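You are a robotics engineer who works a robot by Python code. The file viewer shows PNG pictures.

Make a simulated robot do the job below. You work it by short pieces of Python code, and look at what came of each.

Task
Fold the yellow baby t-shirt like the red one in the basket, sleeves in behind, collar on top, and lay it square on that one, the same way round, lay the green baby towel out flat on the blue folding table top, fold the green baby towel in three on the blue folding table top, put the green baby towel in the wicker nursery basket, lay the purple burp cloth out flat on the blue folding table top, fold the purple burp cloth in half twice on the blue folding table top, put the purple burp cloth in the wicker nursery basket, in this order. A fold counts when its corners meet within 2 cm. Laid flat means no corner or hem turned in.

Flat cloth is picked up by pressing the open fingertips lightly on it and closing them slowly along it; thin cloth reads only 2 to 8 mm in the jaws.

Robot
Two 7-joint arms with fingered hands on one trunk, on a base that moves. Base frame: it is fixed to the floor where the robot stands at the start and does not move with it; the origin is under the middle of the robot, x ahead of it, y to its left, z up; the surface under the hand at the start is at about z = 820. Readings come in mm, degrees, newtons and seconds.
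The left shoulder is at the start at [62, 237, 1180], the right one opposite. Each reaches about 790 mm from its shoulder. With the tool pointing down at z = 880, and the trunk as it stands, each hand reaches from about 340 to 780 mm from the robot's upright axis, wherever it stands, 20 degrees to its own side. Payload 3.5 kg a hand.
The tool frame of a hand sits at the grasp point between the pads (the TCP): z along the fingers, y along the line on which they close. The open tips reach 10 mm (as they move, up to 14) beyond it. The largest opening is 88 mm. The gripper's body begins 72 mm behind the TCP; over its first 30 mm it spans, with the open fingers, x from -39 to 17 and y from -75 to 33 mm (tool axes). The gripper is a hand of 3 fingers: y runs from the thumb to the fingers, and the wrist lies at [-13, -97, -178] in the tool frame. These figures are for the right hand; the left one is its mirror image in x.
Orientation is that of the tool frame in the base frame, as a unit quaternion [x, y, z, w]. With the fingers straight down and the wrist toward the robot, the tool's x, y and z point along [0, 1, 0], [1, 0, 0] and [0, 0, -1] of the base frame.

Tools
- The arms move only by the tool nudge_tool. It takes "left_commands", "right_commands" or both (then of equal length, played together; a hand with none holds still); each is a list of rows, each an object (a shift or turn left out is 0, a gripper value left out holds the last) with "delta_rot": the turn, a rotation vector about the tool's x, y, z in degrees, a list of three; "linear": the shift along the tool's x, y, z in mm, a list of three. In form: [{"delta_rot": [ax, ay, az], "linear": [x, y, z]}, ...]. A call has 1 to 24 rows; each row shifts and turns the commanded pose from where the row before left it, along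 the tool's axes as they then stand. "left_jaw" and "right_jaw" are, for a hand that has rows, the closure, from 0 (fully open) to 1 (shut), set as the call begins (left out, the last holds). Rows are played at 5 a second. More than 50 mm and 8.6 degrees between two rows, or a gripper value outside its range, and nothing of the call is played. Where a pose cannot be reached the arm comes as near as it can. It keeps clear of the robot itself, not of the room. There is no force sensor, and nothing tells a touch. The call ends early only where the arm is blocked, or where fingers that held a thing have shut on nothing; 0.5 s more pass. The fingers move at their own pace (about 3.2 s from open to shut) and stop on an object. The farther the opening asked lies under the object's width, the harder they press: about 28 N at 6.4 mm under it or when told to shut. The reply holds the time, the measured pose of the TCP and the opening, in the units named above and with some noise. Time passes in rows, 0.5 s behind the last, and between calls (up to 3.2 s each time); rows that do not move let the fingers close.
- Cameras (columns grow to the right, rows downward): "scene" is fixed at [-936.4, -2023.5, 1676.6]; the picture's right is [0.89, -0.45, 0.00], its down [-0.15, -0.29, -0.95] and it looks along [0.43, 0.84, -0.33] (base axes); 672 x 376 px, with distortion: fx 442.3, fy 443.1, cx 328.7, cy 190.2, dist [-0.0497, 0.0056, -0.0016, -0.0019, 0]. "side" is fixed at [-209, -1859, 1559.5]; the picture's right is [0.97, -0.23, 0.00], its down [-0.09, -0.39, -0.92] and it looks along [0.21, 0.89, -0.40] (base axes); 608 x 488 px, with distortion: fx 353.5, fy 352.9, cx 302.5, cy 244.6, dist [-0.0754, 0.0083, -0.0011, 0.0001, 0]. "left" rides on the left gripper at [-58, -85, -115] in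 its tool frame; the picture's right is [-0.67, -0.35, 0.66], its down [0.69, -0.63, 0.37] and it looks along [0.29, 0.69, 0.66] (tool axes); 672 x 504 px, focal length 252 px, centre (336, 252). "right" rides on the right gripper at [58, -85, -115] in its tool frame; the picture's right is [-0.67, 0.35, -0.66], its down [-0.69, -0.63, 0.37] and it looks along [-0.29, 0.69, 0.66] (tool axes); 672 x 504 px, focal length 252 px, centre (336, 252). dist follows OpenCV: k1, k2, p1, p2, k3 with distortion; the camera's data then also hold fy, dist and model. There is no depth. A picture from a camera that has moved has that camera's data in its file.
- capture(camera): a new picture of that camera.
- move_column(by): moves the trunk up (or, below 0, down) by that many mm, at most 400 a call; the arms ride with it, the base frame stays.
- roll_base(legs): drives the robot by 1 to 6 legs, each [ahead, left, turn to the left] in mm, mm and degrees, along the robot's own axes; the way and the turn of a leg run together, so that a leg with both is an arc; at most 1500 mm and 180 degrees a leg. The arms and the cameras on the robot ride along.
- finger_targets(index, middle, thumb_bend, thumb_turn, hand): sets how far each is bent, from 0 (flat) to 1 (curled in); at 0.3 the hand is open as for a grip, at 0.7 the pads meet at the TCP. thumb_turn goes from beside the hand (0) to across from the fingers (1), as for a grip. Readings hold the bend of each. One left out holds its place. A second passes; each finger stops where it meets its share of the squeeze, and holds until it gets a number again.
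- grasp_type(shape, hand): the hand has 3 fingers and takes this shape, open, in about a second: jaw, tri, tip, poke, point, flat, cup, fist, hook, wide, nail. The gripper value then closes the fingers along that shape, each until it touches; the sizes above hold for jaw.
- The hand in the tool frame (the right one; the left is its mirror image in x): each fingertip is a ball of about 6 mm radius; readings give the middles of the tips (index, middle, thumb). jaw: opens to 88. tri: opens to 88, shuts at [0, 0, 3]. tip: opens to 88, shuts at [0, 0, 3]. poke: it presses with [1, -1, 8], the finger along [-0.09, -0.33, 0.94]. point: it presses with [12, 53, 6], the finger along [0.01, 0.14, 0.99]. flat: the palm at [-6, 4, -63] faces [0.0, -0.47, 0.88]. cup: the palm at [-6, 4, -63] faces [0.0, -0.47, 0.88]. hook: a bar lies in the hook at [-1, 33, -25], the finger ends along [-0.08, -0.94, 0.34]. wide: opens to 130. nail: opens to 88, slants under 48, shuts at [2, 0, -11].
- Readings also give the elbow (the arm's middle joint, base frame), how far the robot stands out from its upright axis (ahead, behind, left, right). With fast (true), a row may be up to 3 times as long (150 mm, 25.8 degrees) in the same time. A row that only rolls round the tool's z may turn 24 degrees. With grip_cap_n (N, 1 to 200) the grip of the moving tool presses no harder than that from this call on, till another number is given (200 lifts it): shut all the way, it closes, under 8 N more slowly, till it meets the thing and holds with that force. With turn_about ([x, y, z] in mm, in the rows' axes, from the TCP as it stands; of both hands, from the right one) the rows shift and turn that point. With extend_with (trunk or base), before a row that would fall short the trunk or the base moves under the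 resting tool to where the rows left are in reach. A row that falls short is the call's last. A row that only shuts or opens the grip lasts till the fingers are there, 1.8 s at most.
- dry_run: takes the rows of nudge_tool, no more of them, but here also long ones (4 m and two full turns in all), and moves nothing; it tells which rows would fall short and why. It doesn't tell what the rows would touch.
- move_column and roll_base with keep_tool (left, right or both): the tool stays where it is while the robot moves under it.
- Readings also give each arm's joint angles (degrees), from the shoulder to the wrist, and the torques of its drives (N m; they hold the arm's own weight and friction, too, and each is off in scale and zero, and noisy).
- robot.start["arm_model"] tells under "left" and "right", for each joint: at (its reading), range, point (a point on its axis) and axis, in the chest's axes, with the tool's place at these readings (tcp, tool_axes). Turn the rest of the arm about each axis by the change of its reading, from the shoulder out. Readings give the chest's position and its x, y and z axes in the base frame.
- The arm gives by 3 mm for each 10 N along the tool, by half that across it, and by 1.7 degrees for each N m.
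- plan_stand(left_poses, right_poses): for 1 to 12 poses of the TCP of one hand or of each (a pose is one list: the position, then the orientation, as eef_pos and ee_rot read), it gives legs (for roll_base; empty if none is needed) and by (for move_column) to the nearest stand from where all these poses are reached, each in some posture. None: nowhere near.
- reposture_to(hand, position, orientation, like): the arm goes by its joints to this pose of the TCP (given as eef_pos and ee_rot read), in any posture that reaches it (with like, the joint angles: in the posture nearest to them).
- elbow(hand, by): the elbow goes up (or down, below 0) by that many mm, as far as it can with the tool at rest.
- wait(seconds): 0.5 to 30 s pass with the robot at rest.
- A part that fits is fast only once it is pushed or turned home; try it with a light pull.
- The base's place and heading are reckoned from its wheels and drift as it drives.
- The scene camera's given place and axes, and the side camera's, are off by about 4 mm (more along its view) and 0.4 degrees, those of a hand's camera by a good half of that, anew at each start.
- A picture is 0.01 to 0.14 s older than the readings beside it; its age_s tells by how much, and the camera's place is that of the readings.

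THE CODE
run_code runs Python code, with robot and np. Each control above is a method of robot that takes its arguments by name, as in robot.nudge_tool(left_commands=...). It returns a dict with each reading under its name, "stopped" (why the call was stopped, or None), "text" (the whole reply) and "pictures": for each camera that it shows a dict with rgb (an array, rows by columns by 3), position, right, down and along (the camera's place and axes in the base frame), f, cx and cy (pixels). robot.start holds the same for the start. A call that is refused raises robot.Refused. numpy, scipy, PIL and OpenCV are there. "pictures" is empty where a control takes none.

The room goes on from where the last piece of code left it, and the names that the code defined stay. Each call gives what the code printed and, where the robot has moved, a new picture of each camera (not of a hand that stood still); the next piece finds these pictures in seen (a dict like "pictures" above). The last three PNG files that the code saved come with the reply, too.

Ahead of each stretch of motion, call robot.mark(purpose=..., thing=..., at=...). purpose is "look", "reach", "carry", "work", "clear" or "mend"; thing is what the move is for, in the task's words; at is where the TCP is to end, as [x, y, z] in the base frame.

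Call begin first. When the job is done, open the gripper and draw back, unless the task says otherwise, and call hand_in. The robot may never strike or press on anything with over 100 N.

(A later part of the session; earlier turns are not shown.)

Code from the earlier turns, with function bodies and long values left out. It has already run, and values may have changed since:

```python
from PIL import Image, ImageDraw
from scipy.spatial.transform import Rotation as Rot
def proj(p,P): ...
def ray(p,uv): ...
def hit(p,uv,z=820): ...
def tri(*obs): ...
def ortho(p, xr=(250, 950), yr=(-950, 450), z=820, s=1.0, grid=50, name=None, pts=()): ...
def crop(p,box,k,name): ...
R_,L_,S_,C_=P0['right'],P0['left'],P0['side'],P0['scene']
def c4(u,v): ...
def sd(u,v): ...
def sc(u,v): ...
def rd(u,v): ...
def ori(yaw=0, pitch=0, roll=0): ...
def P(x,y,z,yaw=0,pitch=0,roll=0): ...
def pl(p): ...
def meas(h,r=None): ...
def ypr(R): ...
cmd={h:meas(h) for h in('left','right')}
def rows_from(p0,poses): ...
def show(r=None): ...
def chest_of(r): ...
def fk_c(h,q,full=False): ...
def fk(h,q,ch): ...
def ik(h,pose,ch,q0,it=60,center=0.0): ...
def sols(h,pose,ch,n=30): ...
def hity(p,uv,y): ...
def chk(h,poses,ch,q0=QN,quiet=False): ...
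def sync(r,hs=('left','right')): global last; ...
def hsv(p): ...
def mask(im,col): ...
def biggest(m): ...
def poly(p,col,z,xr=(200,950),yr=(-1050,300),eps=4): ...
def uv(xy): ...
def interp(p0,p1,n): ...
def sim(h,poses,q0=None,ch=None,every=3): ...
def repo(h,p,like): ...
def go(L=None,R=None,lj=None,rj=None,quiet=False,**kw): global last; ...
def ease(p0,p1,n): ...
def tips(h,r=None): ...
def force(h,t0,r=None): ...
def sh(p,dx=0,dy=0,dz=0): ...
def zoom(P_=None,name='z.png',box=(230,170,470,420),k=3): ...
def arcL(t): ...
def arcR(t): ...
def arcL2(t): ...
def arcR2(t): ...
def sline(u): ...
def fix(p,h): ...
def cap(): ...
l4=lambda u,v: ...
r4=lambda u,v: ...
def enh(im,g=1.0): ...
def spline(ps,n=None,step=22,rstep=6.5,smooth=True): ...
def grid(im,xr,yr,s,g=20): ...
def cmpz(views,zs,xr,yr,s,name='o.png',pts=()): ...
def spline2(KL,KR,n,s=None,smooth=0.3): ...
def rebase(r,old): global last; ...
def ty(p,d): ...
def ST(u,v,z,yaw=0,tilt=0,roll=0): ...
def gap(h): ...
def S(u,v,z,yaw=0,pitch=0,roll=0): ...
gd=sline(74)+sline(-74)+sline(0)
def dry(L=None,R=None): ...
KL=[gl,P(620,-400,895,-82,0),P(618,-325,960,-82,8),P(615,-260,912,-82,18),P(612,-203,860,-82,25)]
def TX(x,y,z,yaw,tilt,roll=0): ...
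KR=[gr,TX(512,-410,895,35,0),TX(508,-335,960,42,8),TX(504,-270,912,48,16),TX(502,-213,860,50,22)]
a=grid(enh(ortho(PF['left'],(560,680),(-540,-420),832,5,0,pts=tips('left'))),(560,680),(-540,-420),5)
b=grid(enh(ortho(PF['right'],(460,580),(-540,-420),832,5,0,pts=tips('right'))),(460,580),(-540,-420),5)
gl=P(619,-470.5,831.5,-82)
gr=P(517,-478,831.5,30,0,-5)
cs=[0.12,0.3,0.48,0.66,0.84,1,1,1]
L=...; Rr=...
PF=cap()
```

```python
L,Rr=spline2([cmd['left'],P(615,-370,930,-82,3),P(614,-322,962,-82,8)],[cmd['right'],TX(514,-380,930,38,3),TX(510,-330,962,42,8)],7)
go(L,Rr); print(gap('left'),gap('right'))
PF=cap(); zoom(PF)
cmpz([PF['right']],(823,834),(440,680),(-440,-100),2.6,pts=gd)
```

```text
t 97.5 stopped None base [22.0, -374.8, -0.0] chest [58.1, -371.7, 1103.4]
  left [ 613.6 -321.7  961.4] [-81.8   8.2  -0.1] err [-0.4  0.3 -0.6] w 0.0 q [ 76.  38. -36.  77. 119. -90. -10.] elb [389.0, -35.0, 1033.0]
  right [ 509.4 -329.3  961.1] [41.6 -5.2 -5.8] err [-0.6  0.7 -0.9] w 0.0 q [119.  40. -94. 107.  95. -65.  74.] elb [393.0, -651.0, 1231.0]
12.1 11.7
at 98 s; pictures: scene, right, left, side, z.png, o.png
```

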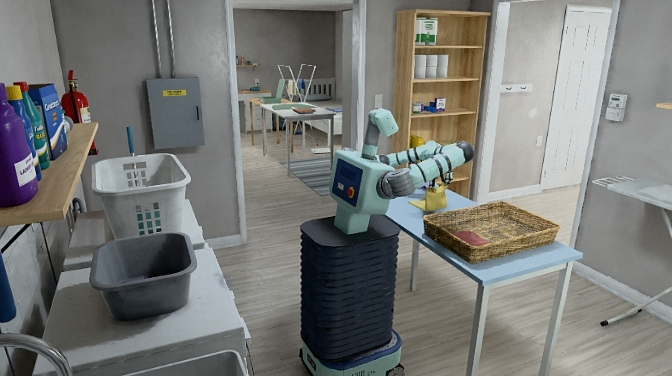

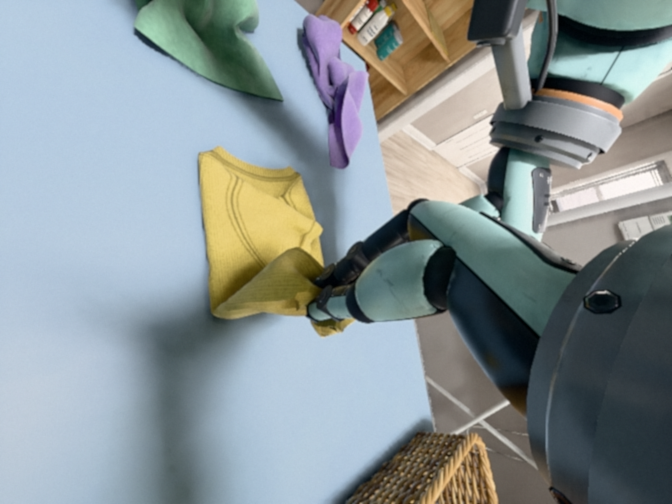

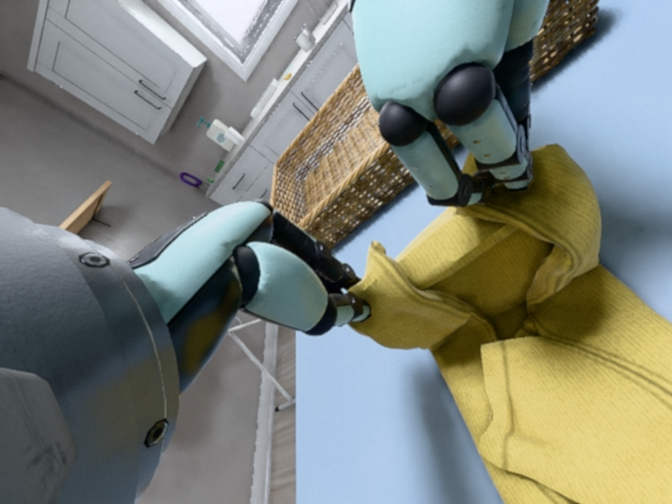

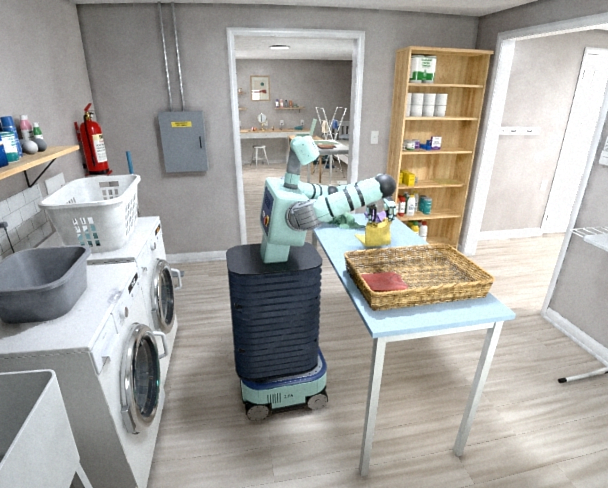

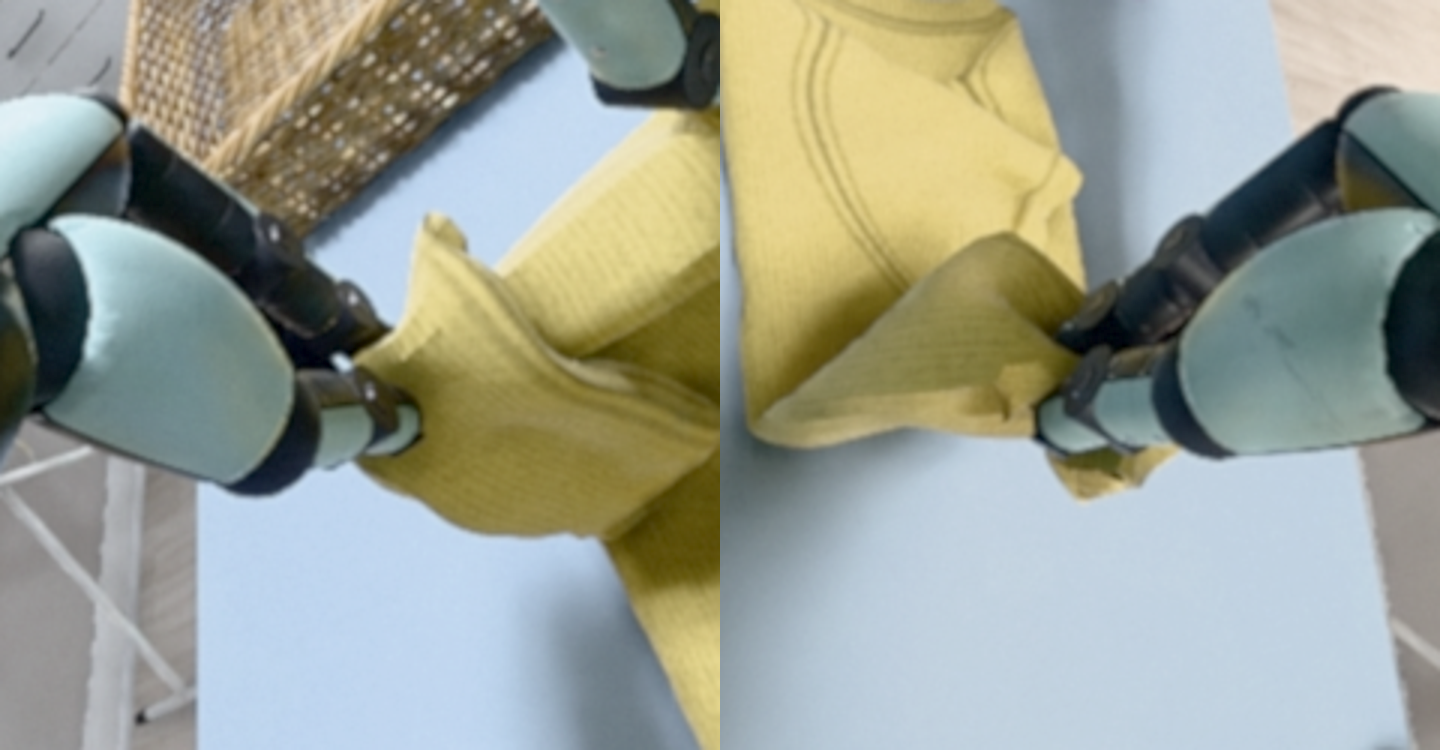

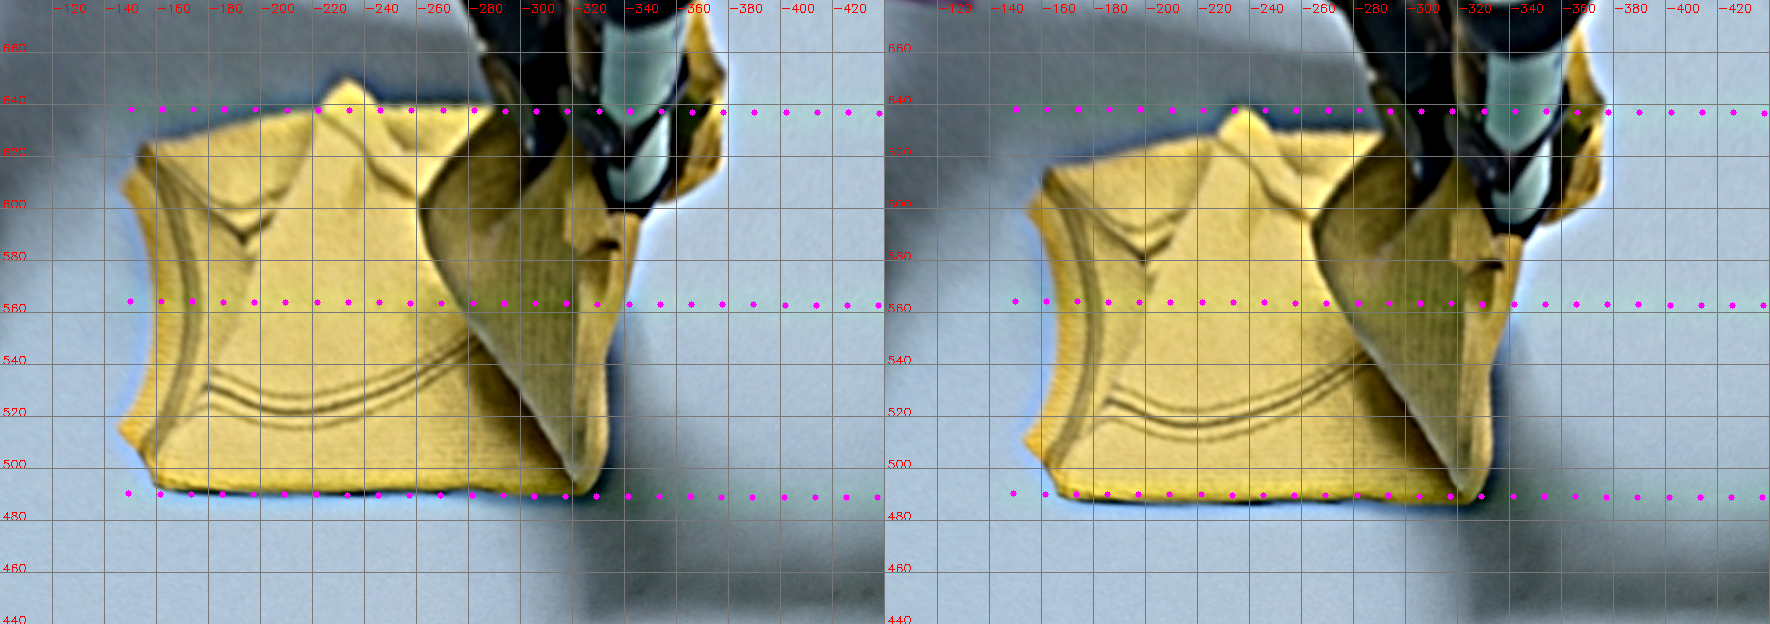

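```python
KL=[cmd['left'],P(612,-290,942,-82,12),P(610,-255,908,-82,17),P(608,-222,876,-82,21),P(607,-200,860,-82,24)]
KR=[cmd['right'],TX(509,-290,948,44,12),TX(508,-250,912,46,17),TX(508,-214,876,48,22),TX(508,-190,858,48,25)]
L,Rr=spline2(KL,KR,11)
go(L,Rr); print(gap('left'),gap('right'))
PF=cap(); zoom(PF)
cmpz([PF['left'],PF['right']],(834,850),(440,680),(-400,-100),2.6,pts=gd)
```

```text
t 103.7 stopped None base [22.0, -374.8, -0.0] chest [58.3, -369.9, 1102.1]
  left [ 606.3 -199.6  859.2] [-82.1  23.9  -0.1] err [-0.7  0.4 -0.8] w 0.0 q [ 51.  43. -20.  73. 131. -88. -41.] elb [316.0, 26.0, 947.0]
  right [ 507.6 -188.5  857.7] [ 45.  -18.3 -17.4] err [-0.4  1.5 -0.3] w 0.0 q [113.  -1. -93.  61. 103. -79.  60.] elb [380.0, -457.0, 1132.0]
12.1 11.4
at 104 s; pictures: scene, right, left, side, z.png, o.png
```

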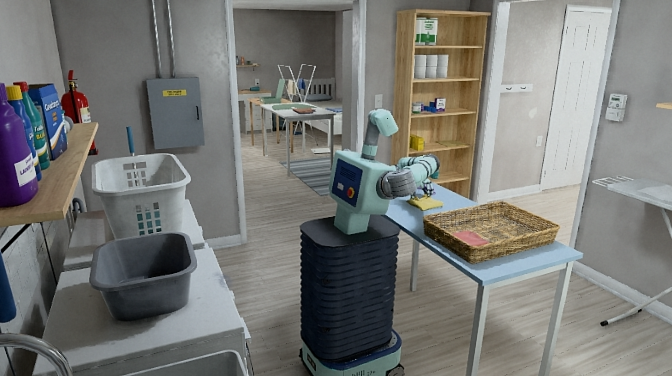

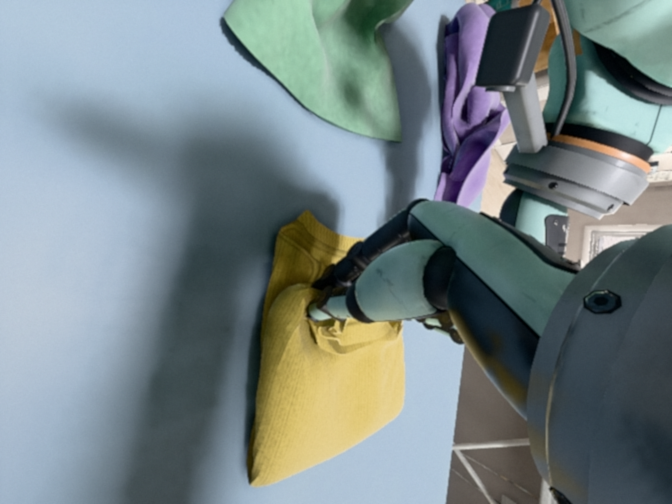

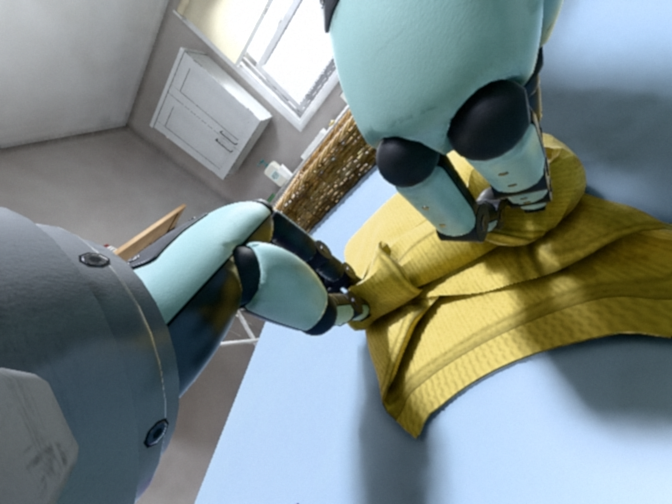

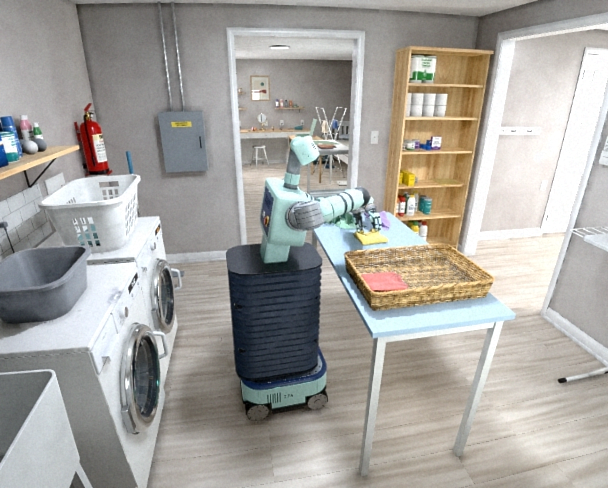

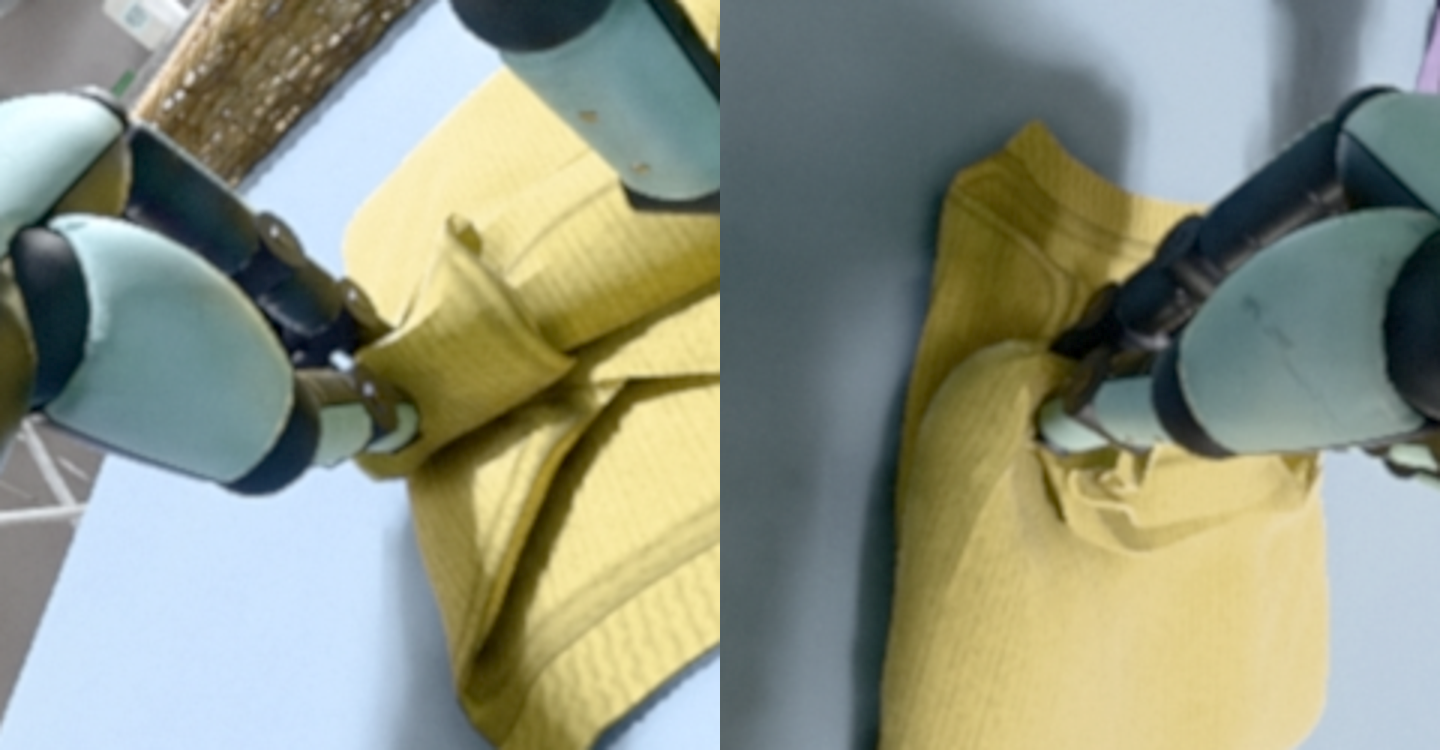

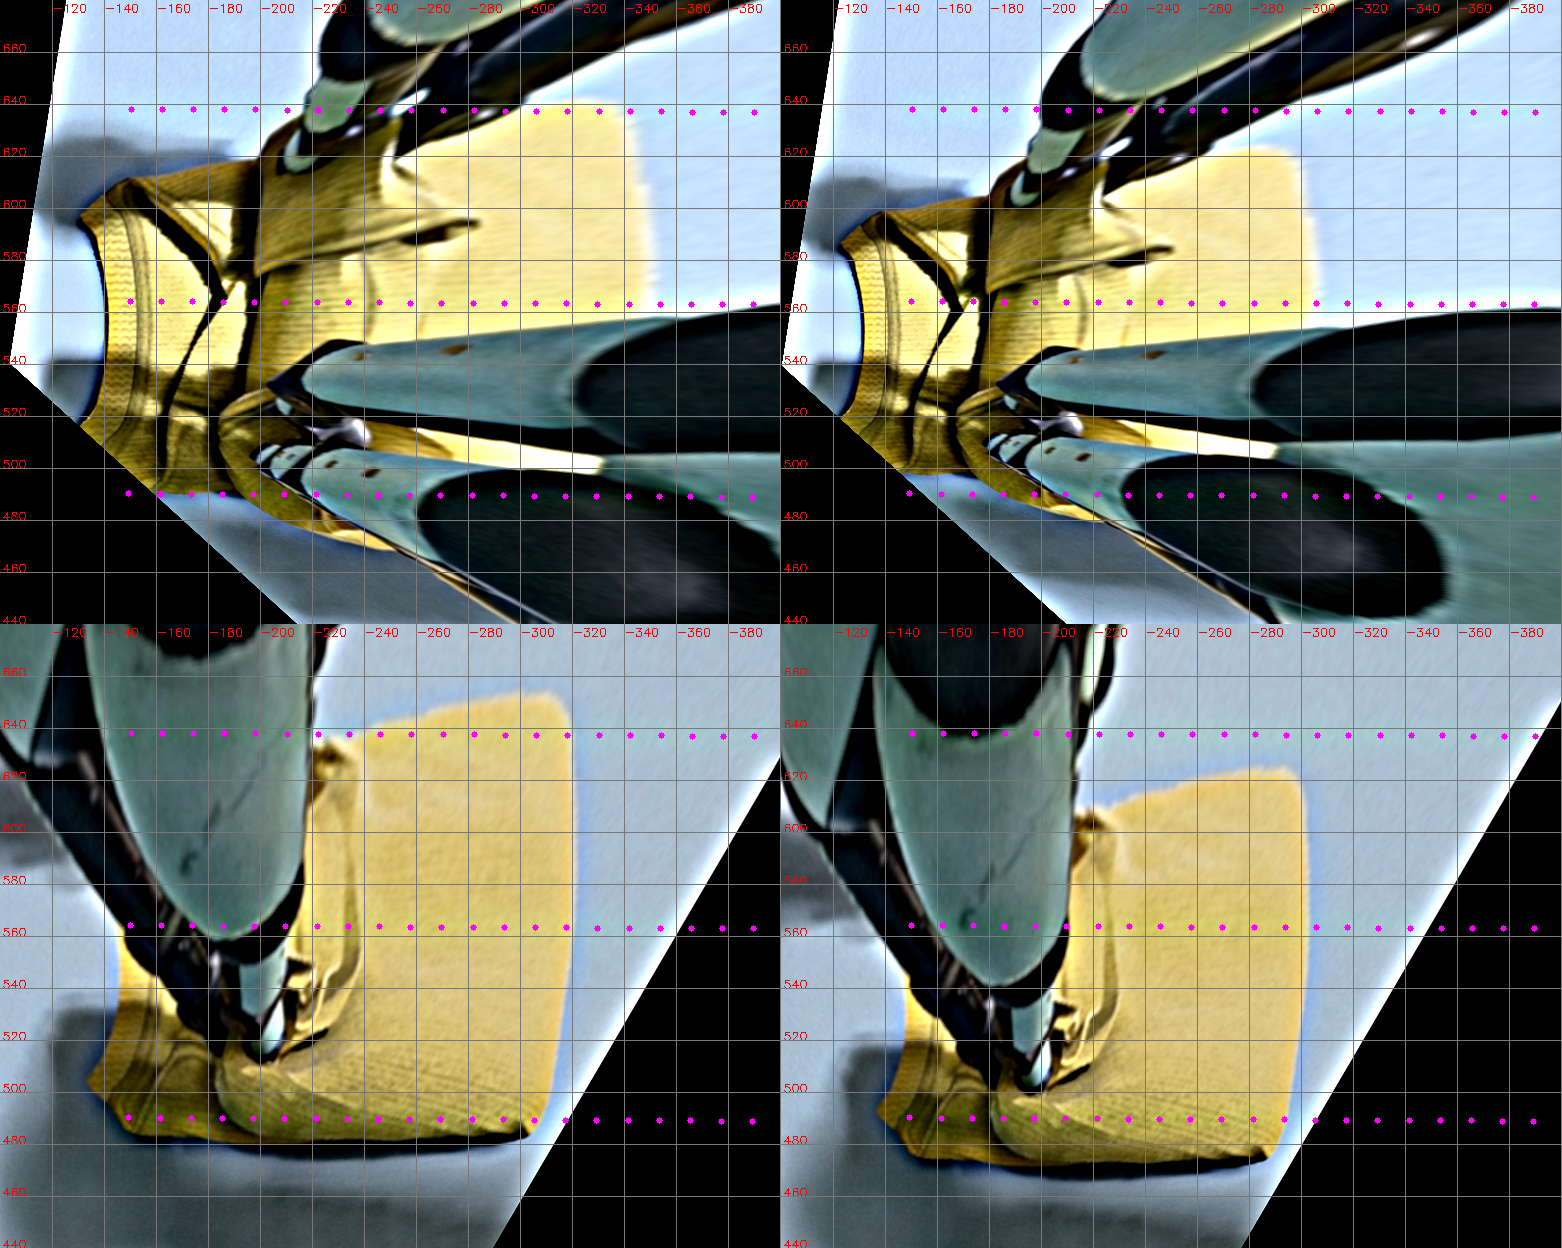

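```python
KL=[cmd['left'],P(607,-200,864,-82,18),P(607,-202,868,-82,8),P(607,-206,868,-82,0)]
KR=[cmd['right'],TX(508,-190,862,52,18),TX(508,-193,866,60,8),TX(508,-198,866,68,0)]
L,Rr=spline2(KL,KR,9,smooth=0)
dry(L,Rr)
go(L,Rr,lj=0.38,rj=0.38)
PF=cap(); zoom(PF)
cmpz([PF['left'],PF['right']],(845,860),(440,680),(-340,-100),2.8,pts=np.vstack([tips('left'),tips('right')]))
```

```text
every row is in reach
left fingertips at the last pose, as now bent (base frame): [[601.0, -210.0, 864.0], [616.0, -208.0, 865.0], [606.0, -196.0, 865.0]]
right fingertips at the last pose, as now bent (base frame): [[505.0, -192.0, 862.0], [518.0, -197.0, 862.0], [505.0, -204.0, 862.0]]
t 106.7 stopped None base [22.0, -374.8, -0.0] chest [58.7, -370.9, 1102.0]
  left [ 607.  -206.5  867.9] [-82.1   0.2  -0.1] err [ 0.  -0.5 -0.1] w 56.0 q [ 64.  46. -35.  78. 119. -94. -21.] elb [350.0, 19.0, 997.0]
  right [ 508.1 -197.   865.6] [67.7 -0.1 -0. ] err [ 0.1  1.  -0.4] w 56.5 q [ 99.  18. -83.  81.  90. -52.  36.] elb [417.0, -569.0, 1096.0]
at 107 s; pictures: scene, right, left, side, z.png, o.png
```

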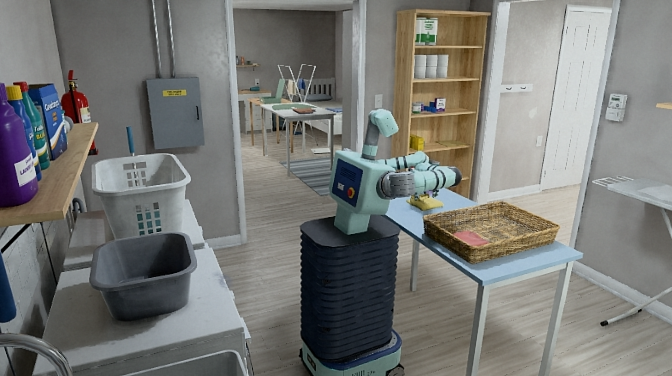

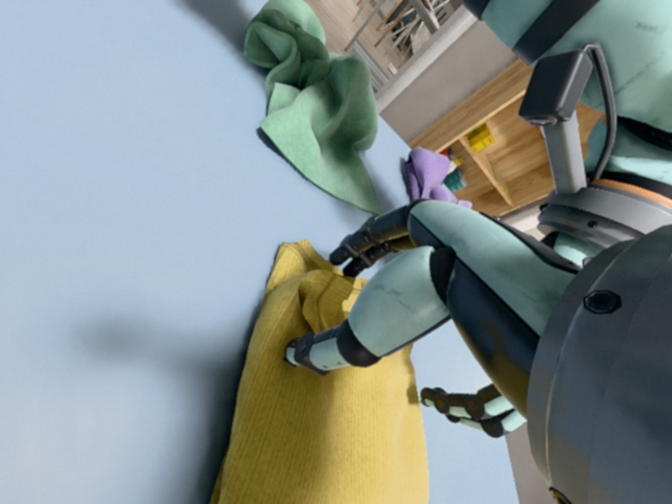

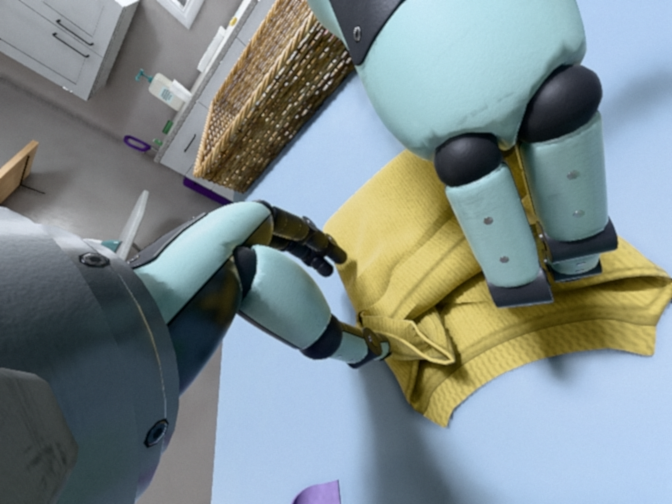

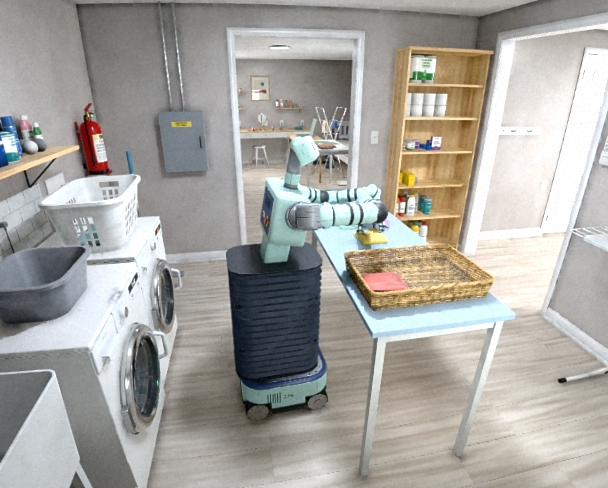

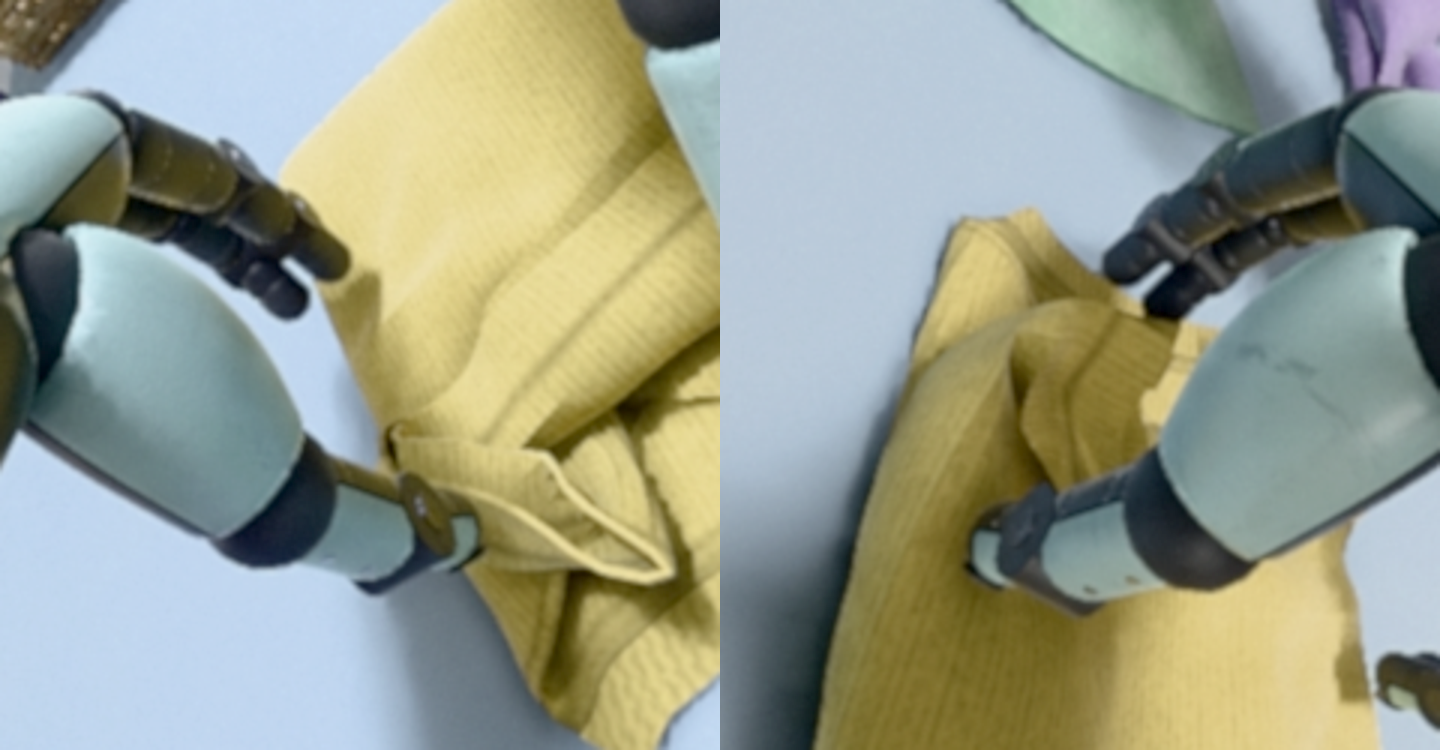

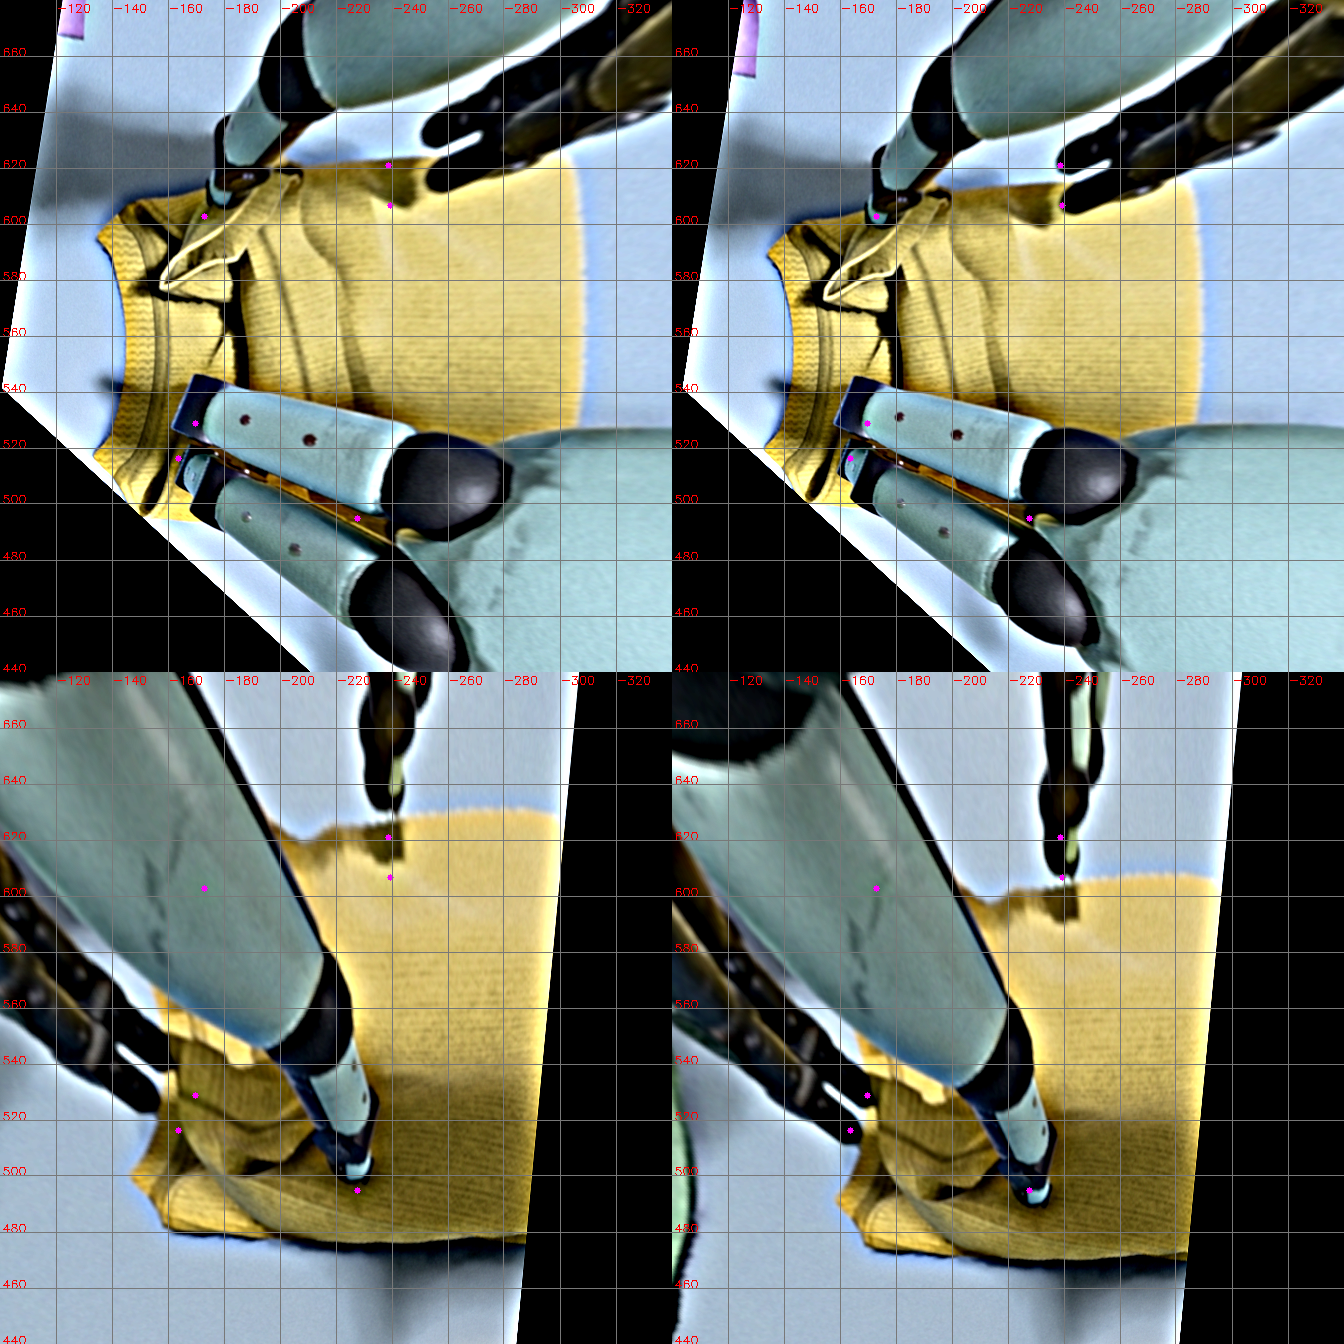

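```python
robot.mark(purpose='reach',thing='yellow baby t-shirt',at=[556,-303,832])
KL=[cmd['left'],P(607,-208,900,-82),P(590,-250,925,-86),P(557,-300,905,-90)]
KR=[cmd['right'],P(506,-200,900,68),P(475,-360,975,60),P(455,-520,1010,50)]
L,Rr=spline2(KL,KR,16,s=[0,3,9,15])
go(L,Rr,lj=0.5)
PF=cap()
cmpz([PF['left'],PF['right']],(823,835,848),(460,660),(-340,-120),2.6,pts=tips('left'))
print([hit(S_,q,0) for q in((160,440),(172,350),(150,480))])
```

```text
t 111.0 stopped None base [22.0, -374.8, -0.0] chest [57.3, -372.5, 1103.8]
  left [ 556.5 -300.4  904.8] [-89.8   0.1   0.1] err [-0.5 -0.4 -0.2] w 42.8 q [ 69.  42. -40.  90. 119. -94. -10.] elb [369.0, -7.0, 1008.0]
  right [ 454.9 -519.6 1009.7] [49.9  0.  -0.1] err [-0.1  0.4 -0.3] w 56.5 q [102.  87. -75. 132. 110. -60.  39.] elb [264.0, -855.0, 1202.0]
[array([-626.9, -583.2,    0. ]), array([-625.5,  102.3,    0. ]), array([-649.6, -787.5,    0. ])]
at 111 s; pictures: scene, right, left, side, o.png
```

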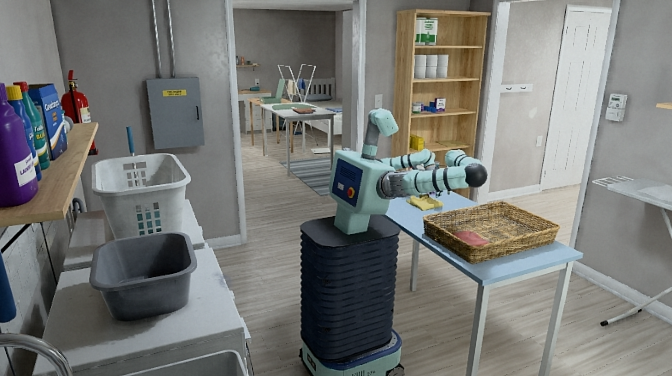

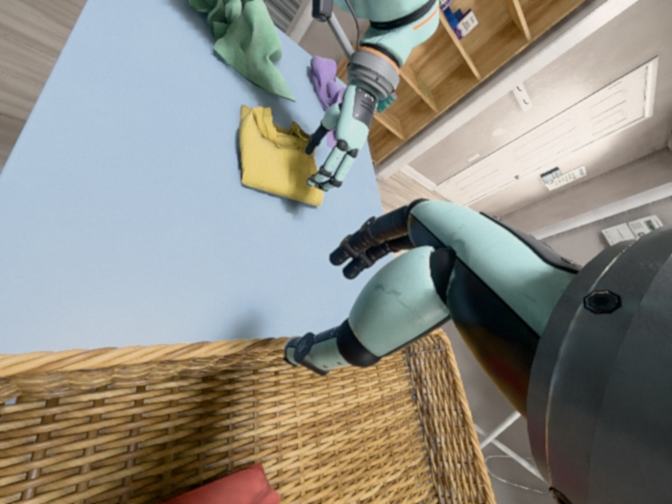

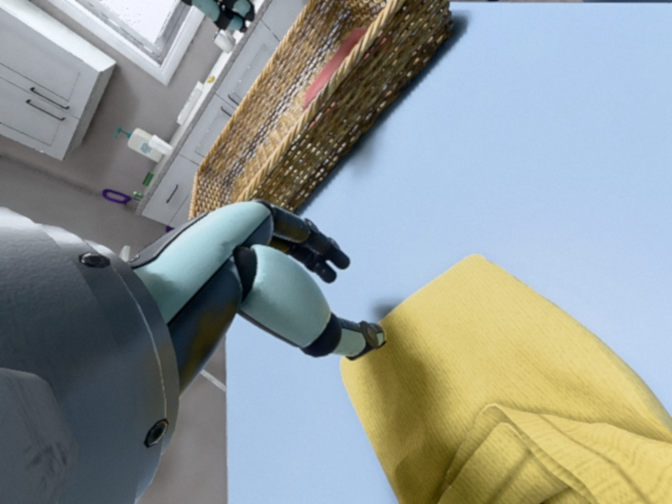

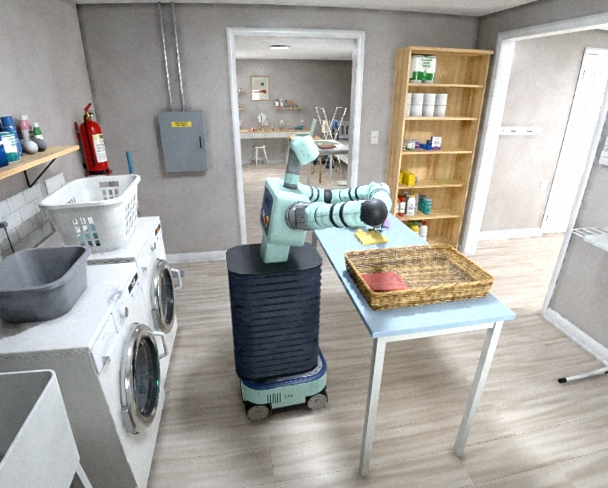

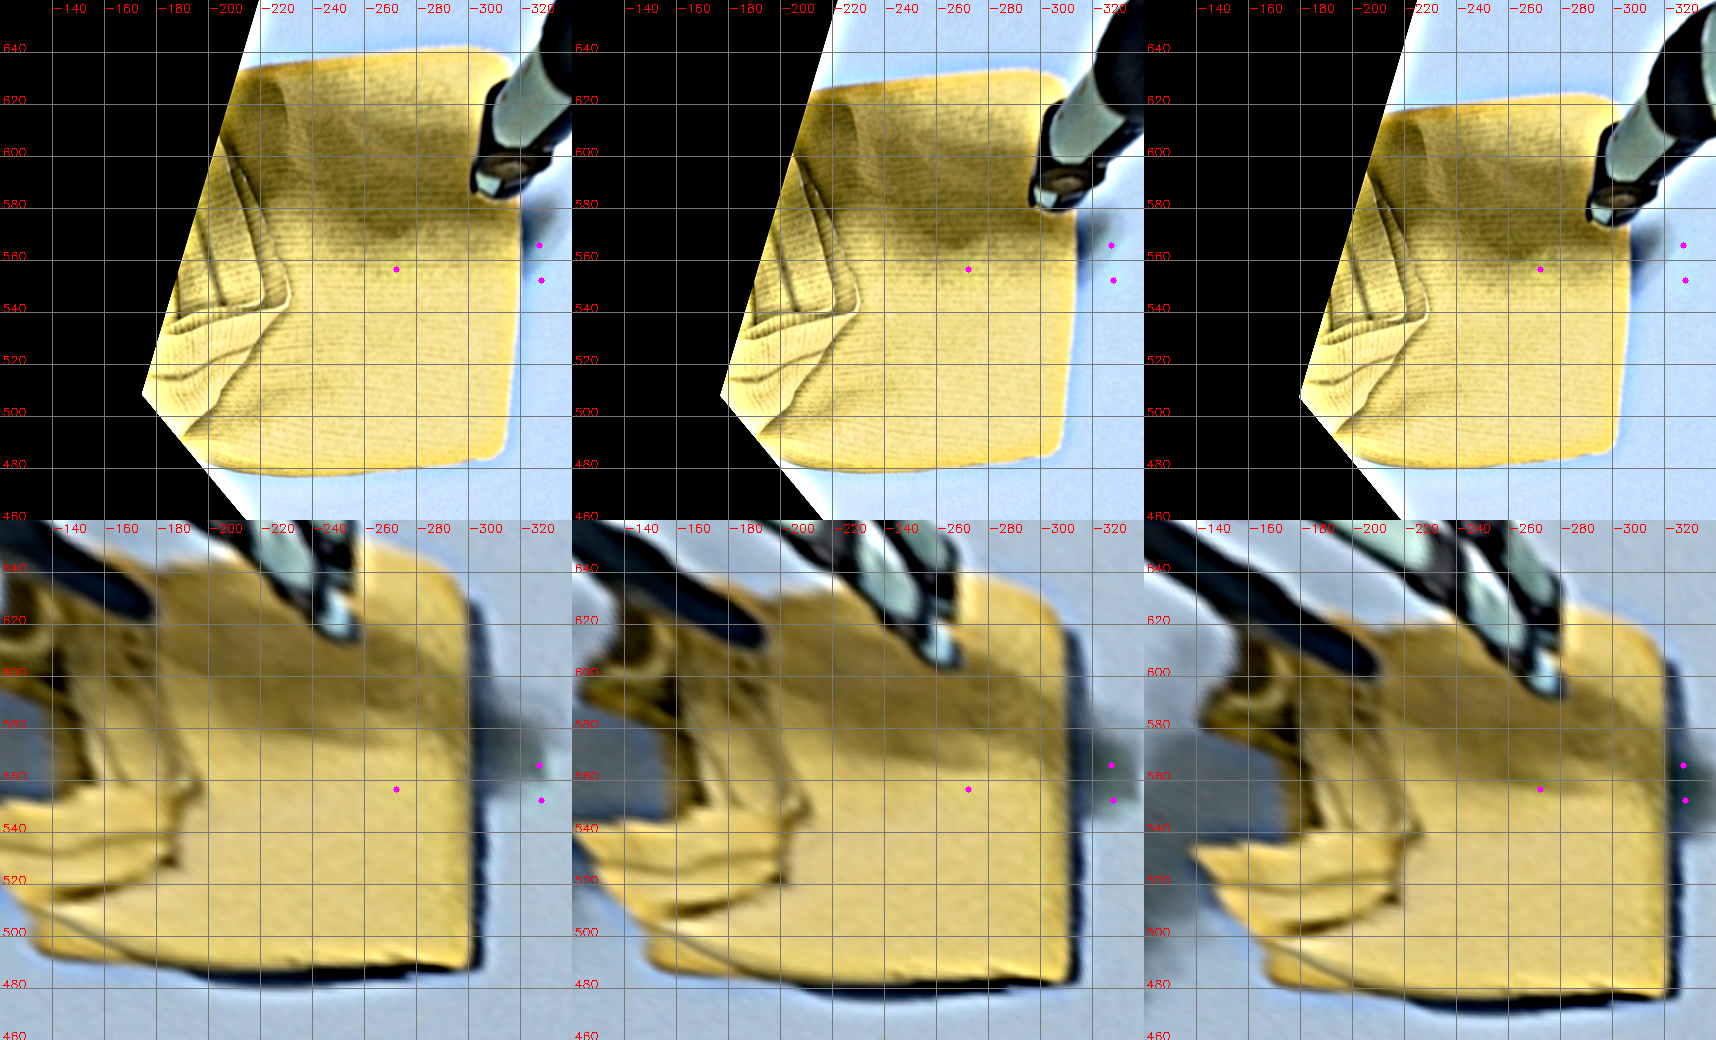

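```python
gl=P(555,-300,831,-91,-7)
go(spline([cmd['left'],sh(gl,0,-3,30),gl],7),None,lj=0.59)
PF=cap(); zoom(PF,name='z0.png'); print(tips('left'))
cs=[0.12,0.3,0.48,0.66,0.84,1,1,1]
go([ty(gl,-12*c) for c in cs],None,lj=1); print(gap('left'),tips('left'))
PF=cap(); _=zoom(PF,box=(200,130,470,420),k=3)
```

```text
t 112.9 stopped None base [22.0, -374.8, -0.0] chest [56.6, -372.9, 1103.9]
  left [ 554.5 -300.5  832.7] [-91.   -6.7   0.1] err [-0.5 -0.5  1.7] w 36.8 q [ 66.  38. -45.  86. 110. -92. -13.] elb [365.0, -22.0, 983.0]
  right [ 454.4 -519.9 1009.9] [49.9  0.  -0.1] err [-0.6  0.1 -0.1] w 56.5 q [102.  87. -75. 132. 110. -60.  39.] elb [264.0, -855.0, 1202.0]
[[ 548.3 -323.7  827.2]
 [ 562.9 -324.2  826.4]
 [ 554.8 -277.   833.7]]
t 115.4 stopped None base [22.0, -374.8, -0.0] chest [56.4, -372.9, 1103.8]
  left [ 554.6 -289.3  833.7] [-91.   -6.7   0.1] err [-0.6 -1.3  2.7] w 0.0 q [ 65.  39. -44.  87. 111. -93. -14.] elb [362.0, -14.0, 984.0]
  right [ 454.5 -519.8 1009.8] [50.   0.  -0.1] err [-0.5  0.2 -0.2] w 56.5 q [102.  86. -75. 132. 110. -60.  39.] elb [264.0, -855.0, 1202.0]
12.3 [[ 549.7 -290.   830.9]
 [ 565.  -291.9  830.8]
 [ 555.9 -278.7  832.4]]
at 115 s; pictures: scene, left, side, z0.png, z.png
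```

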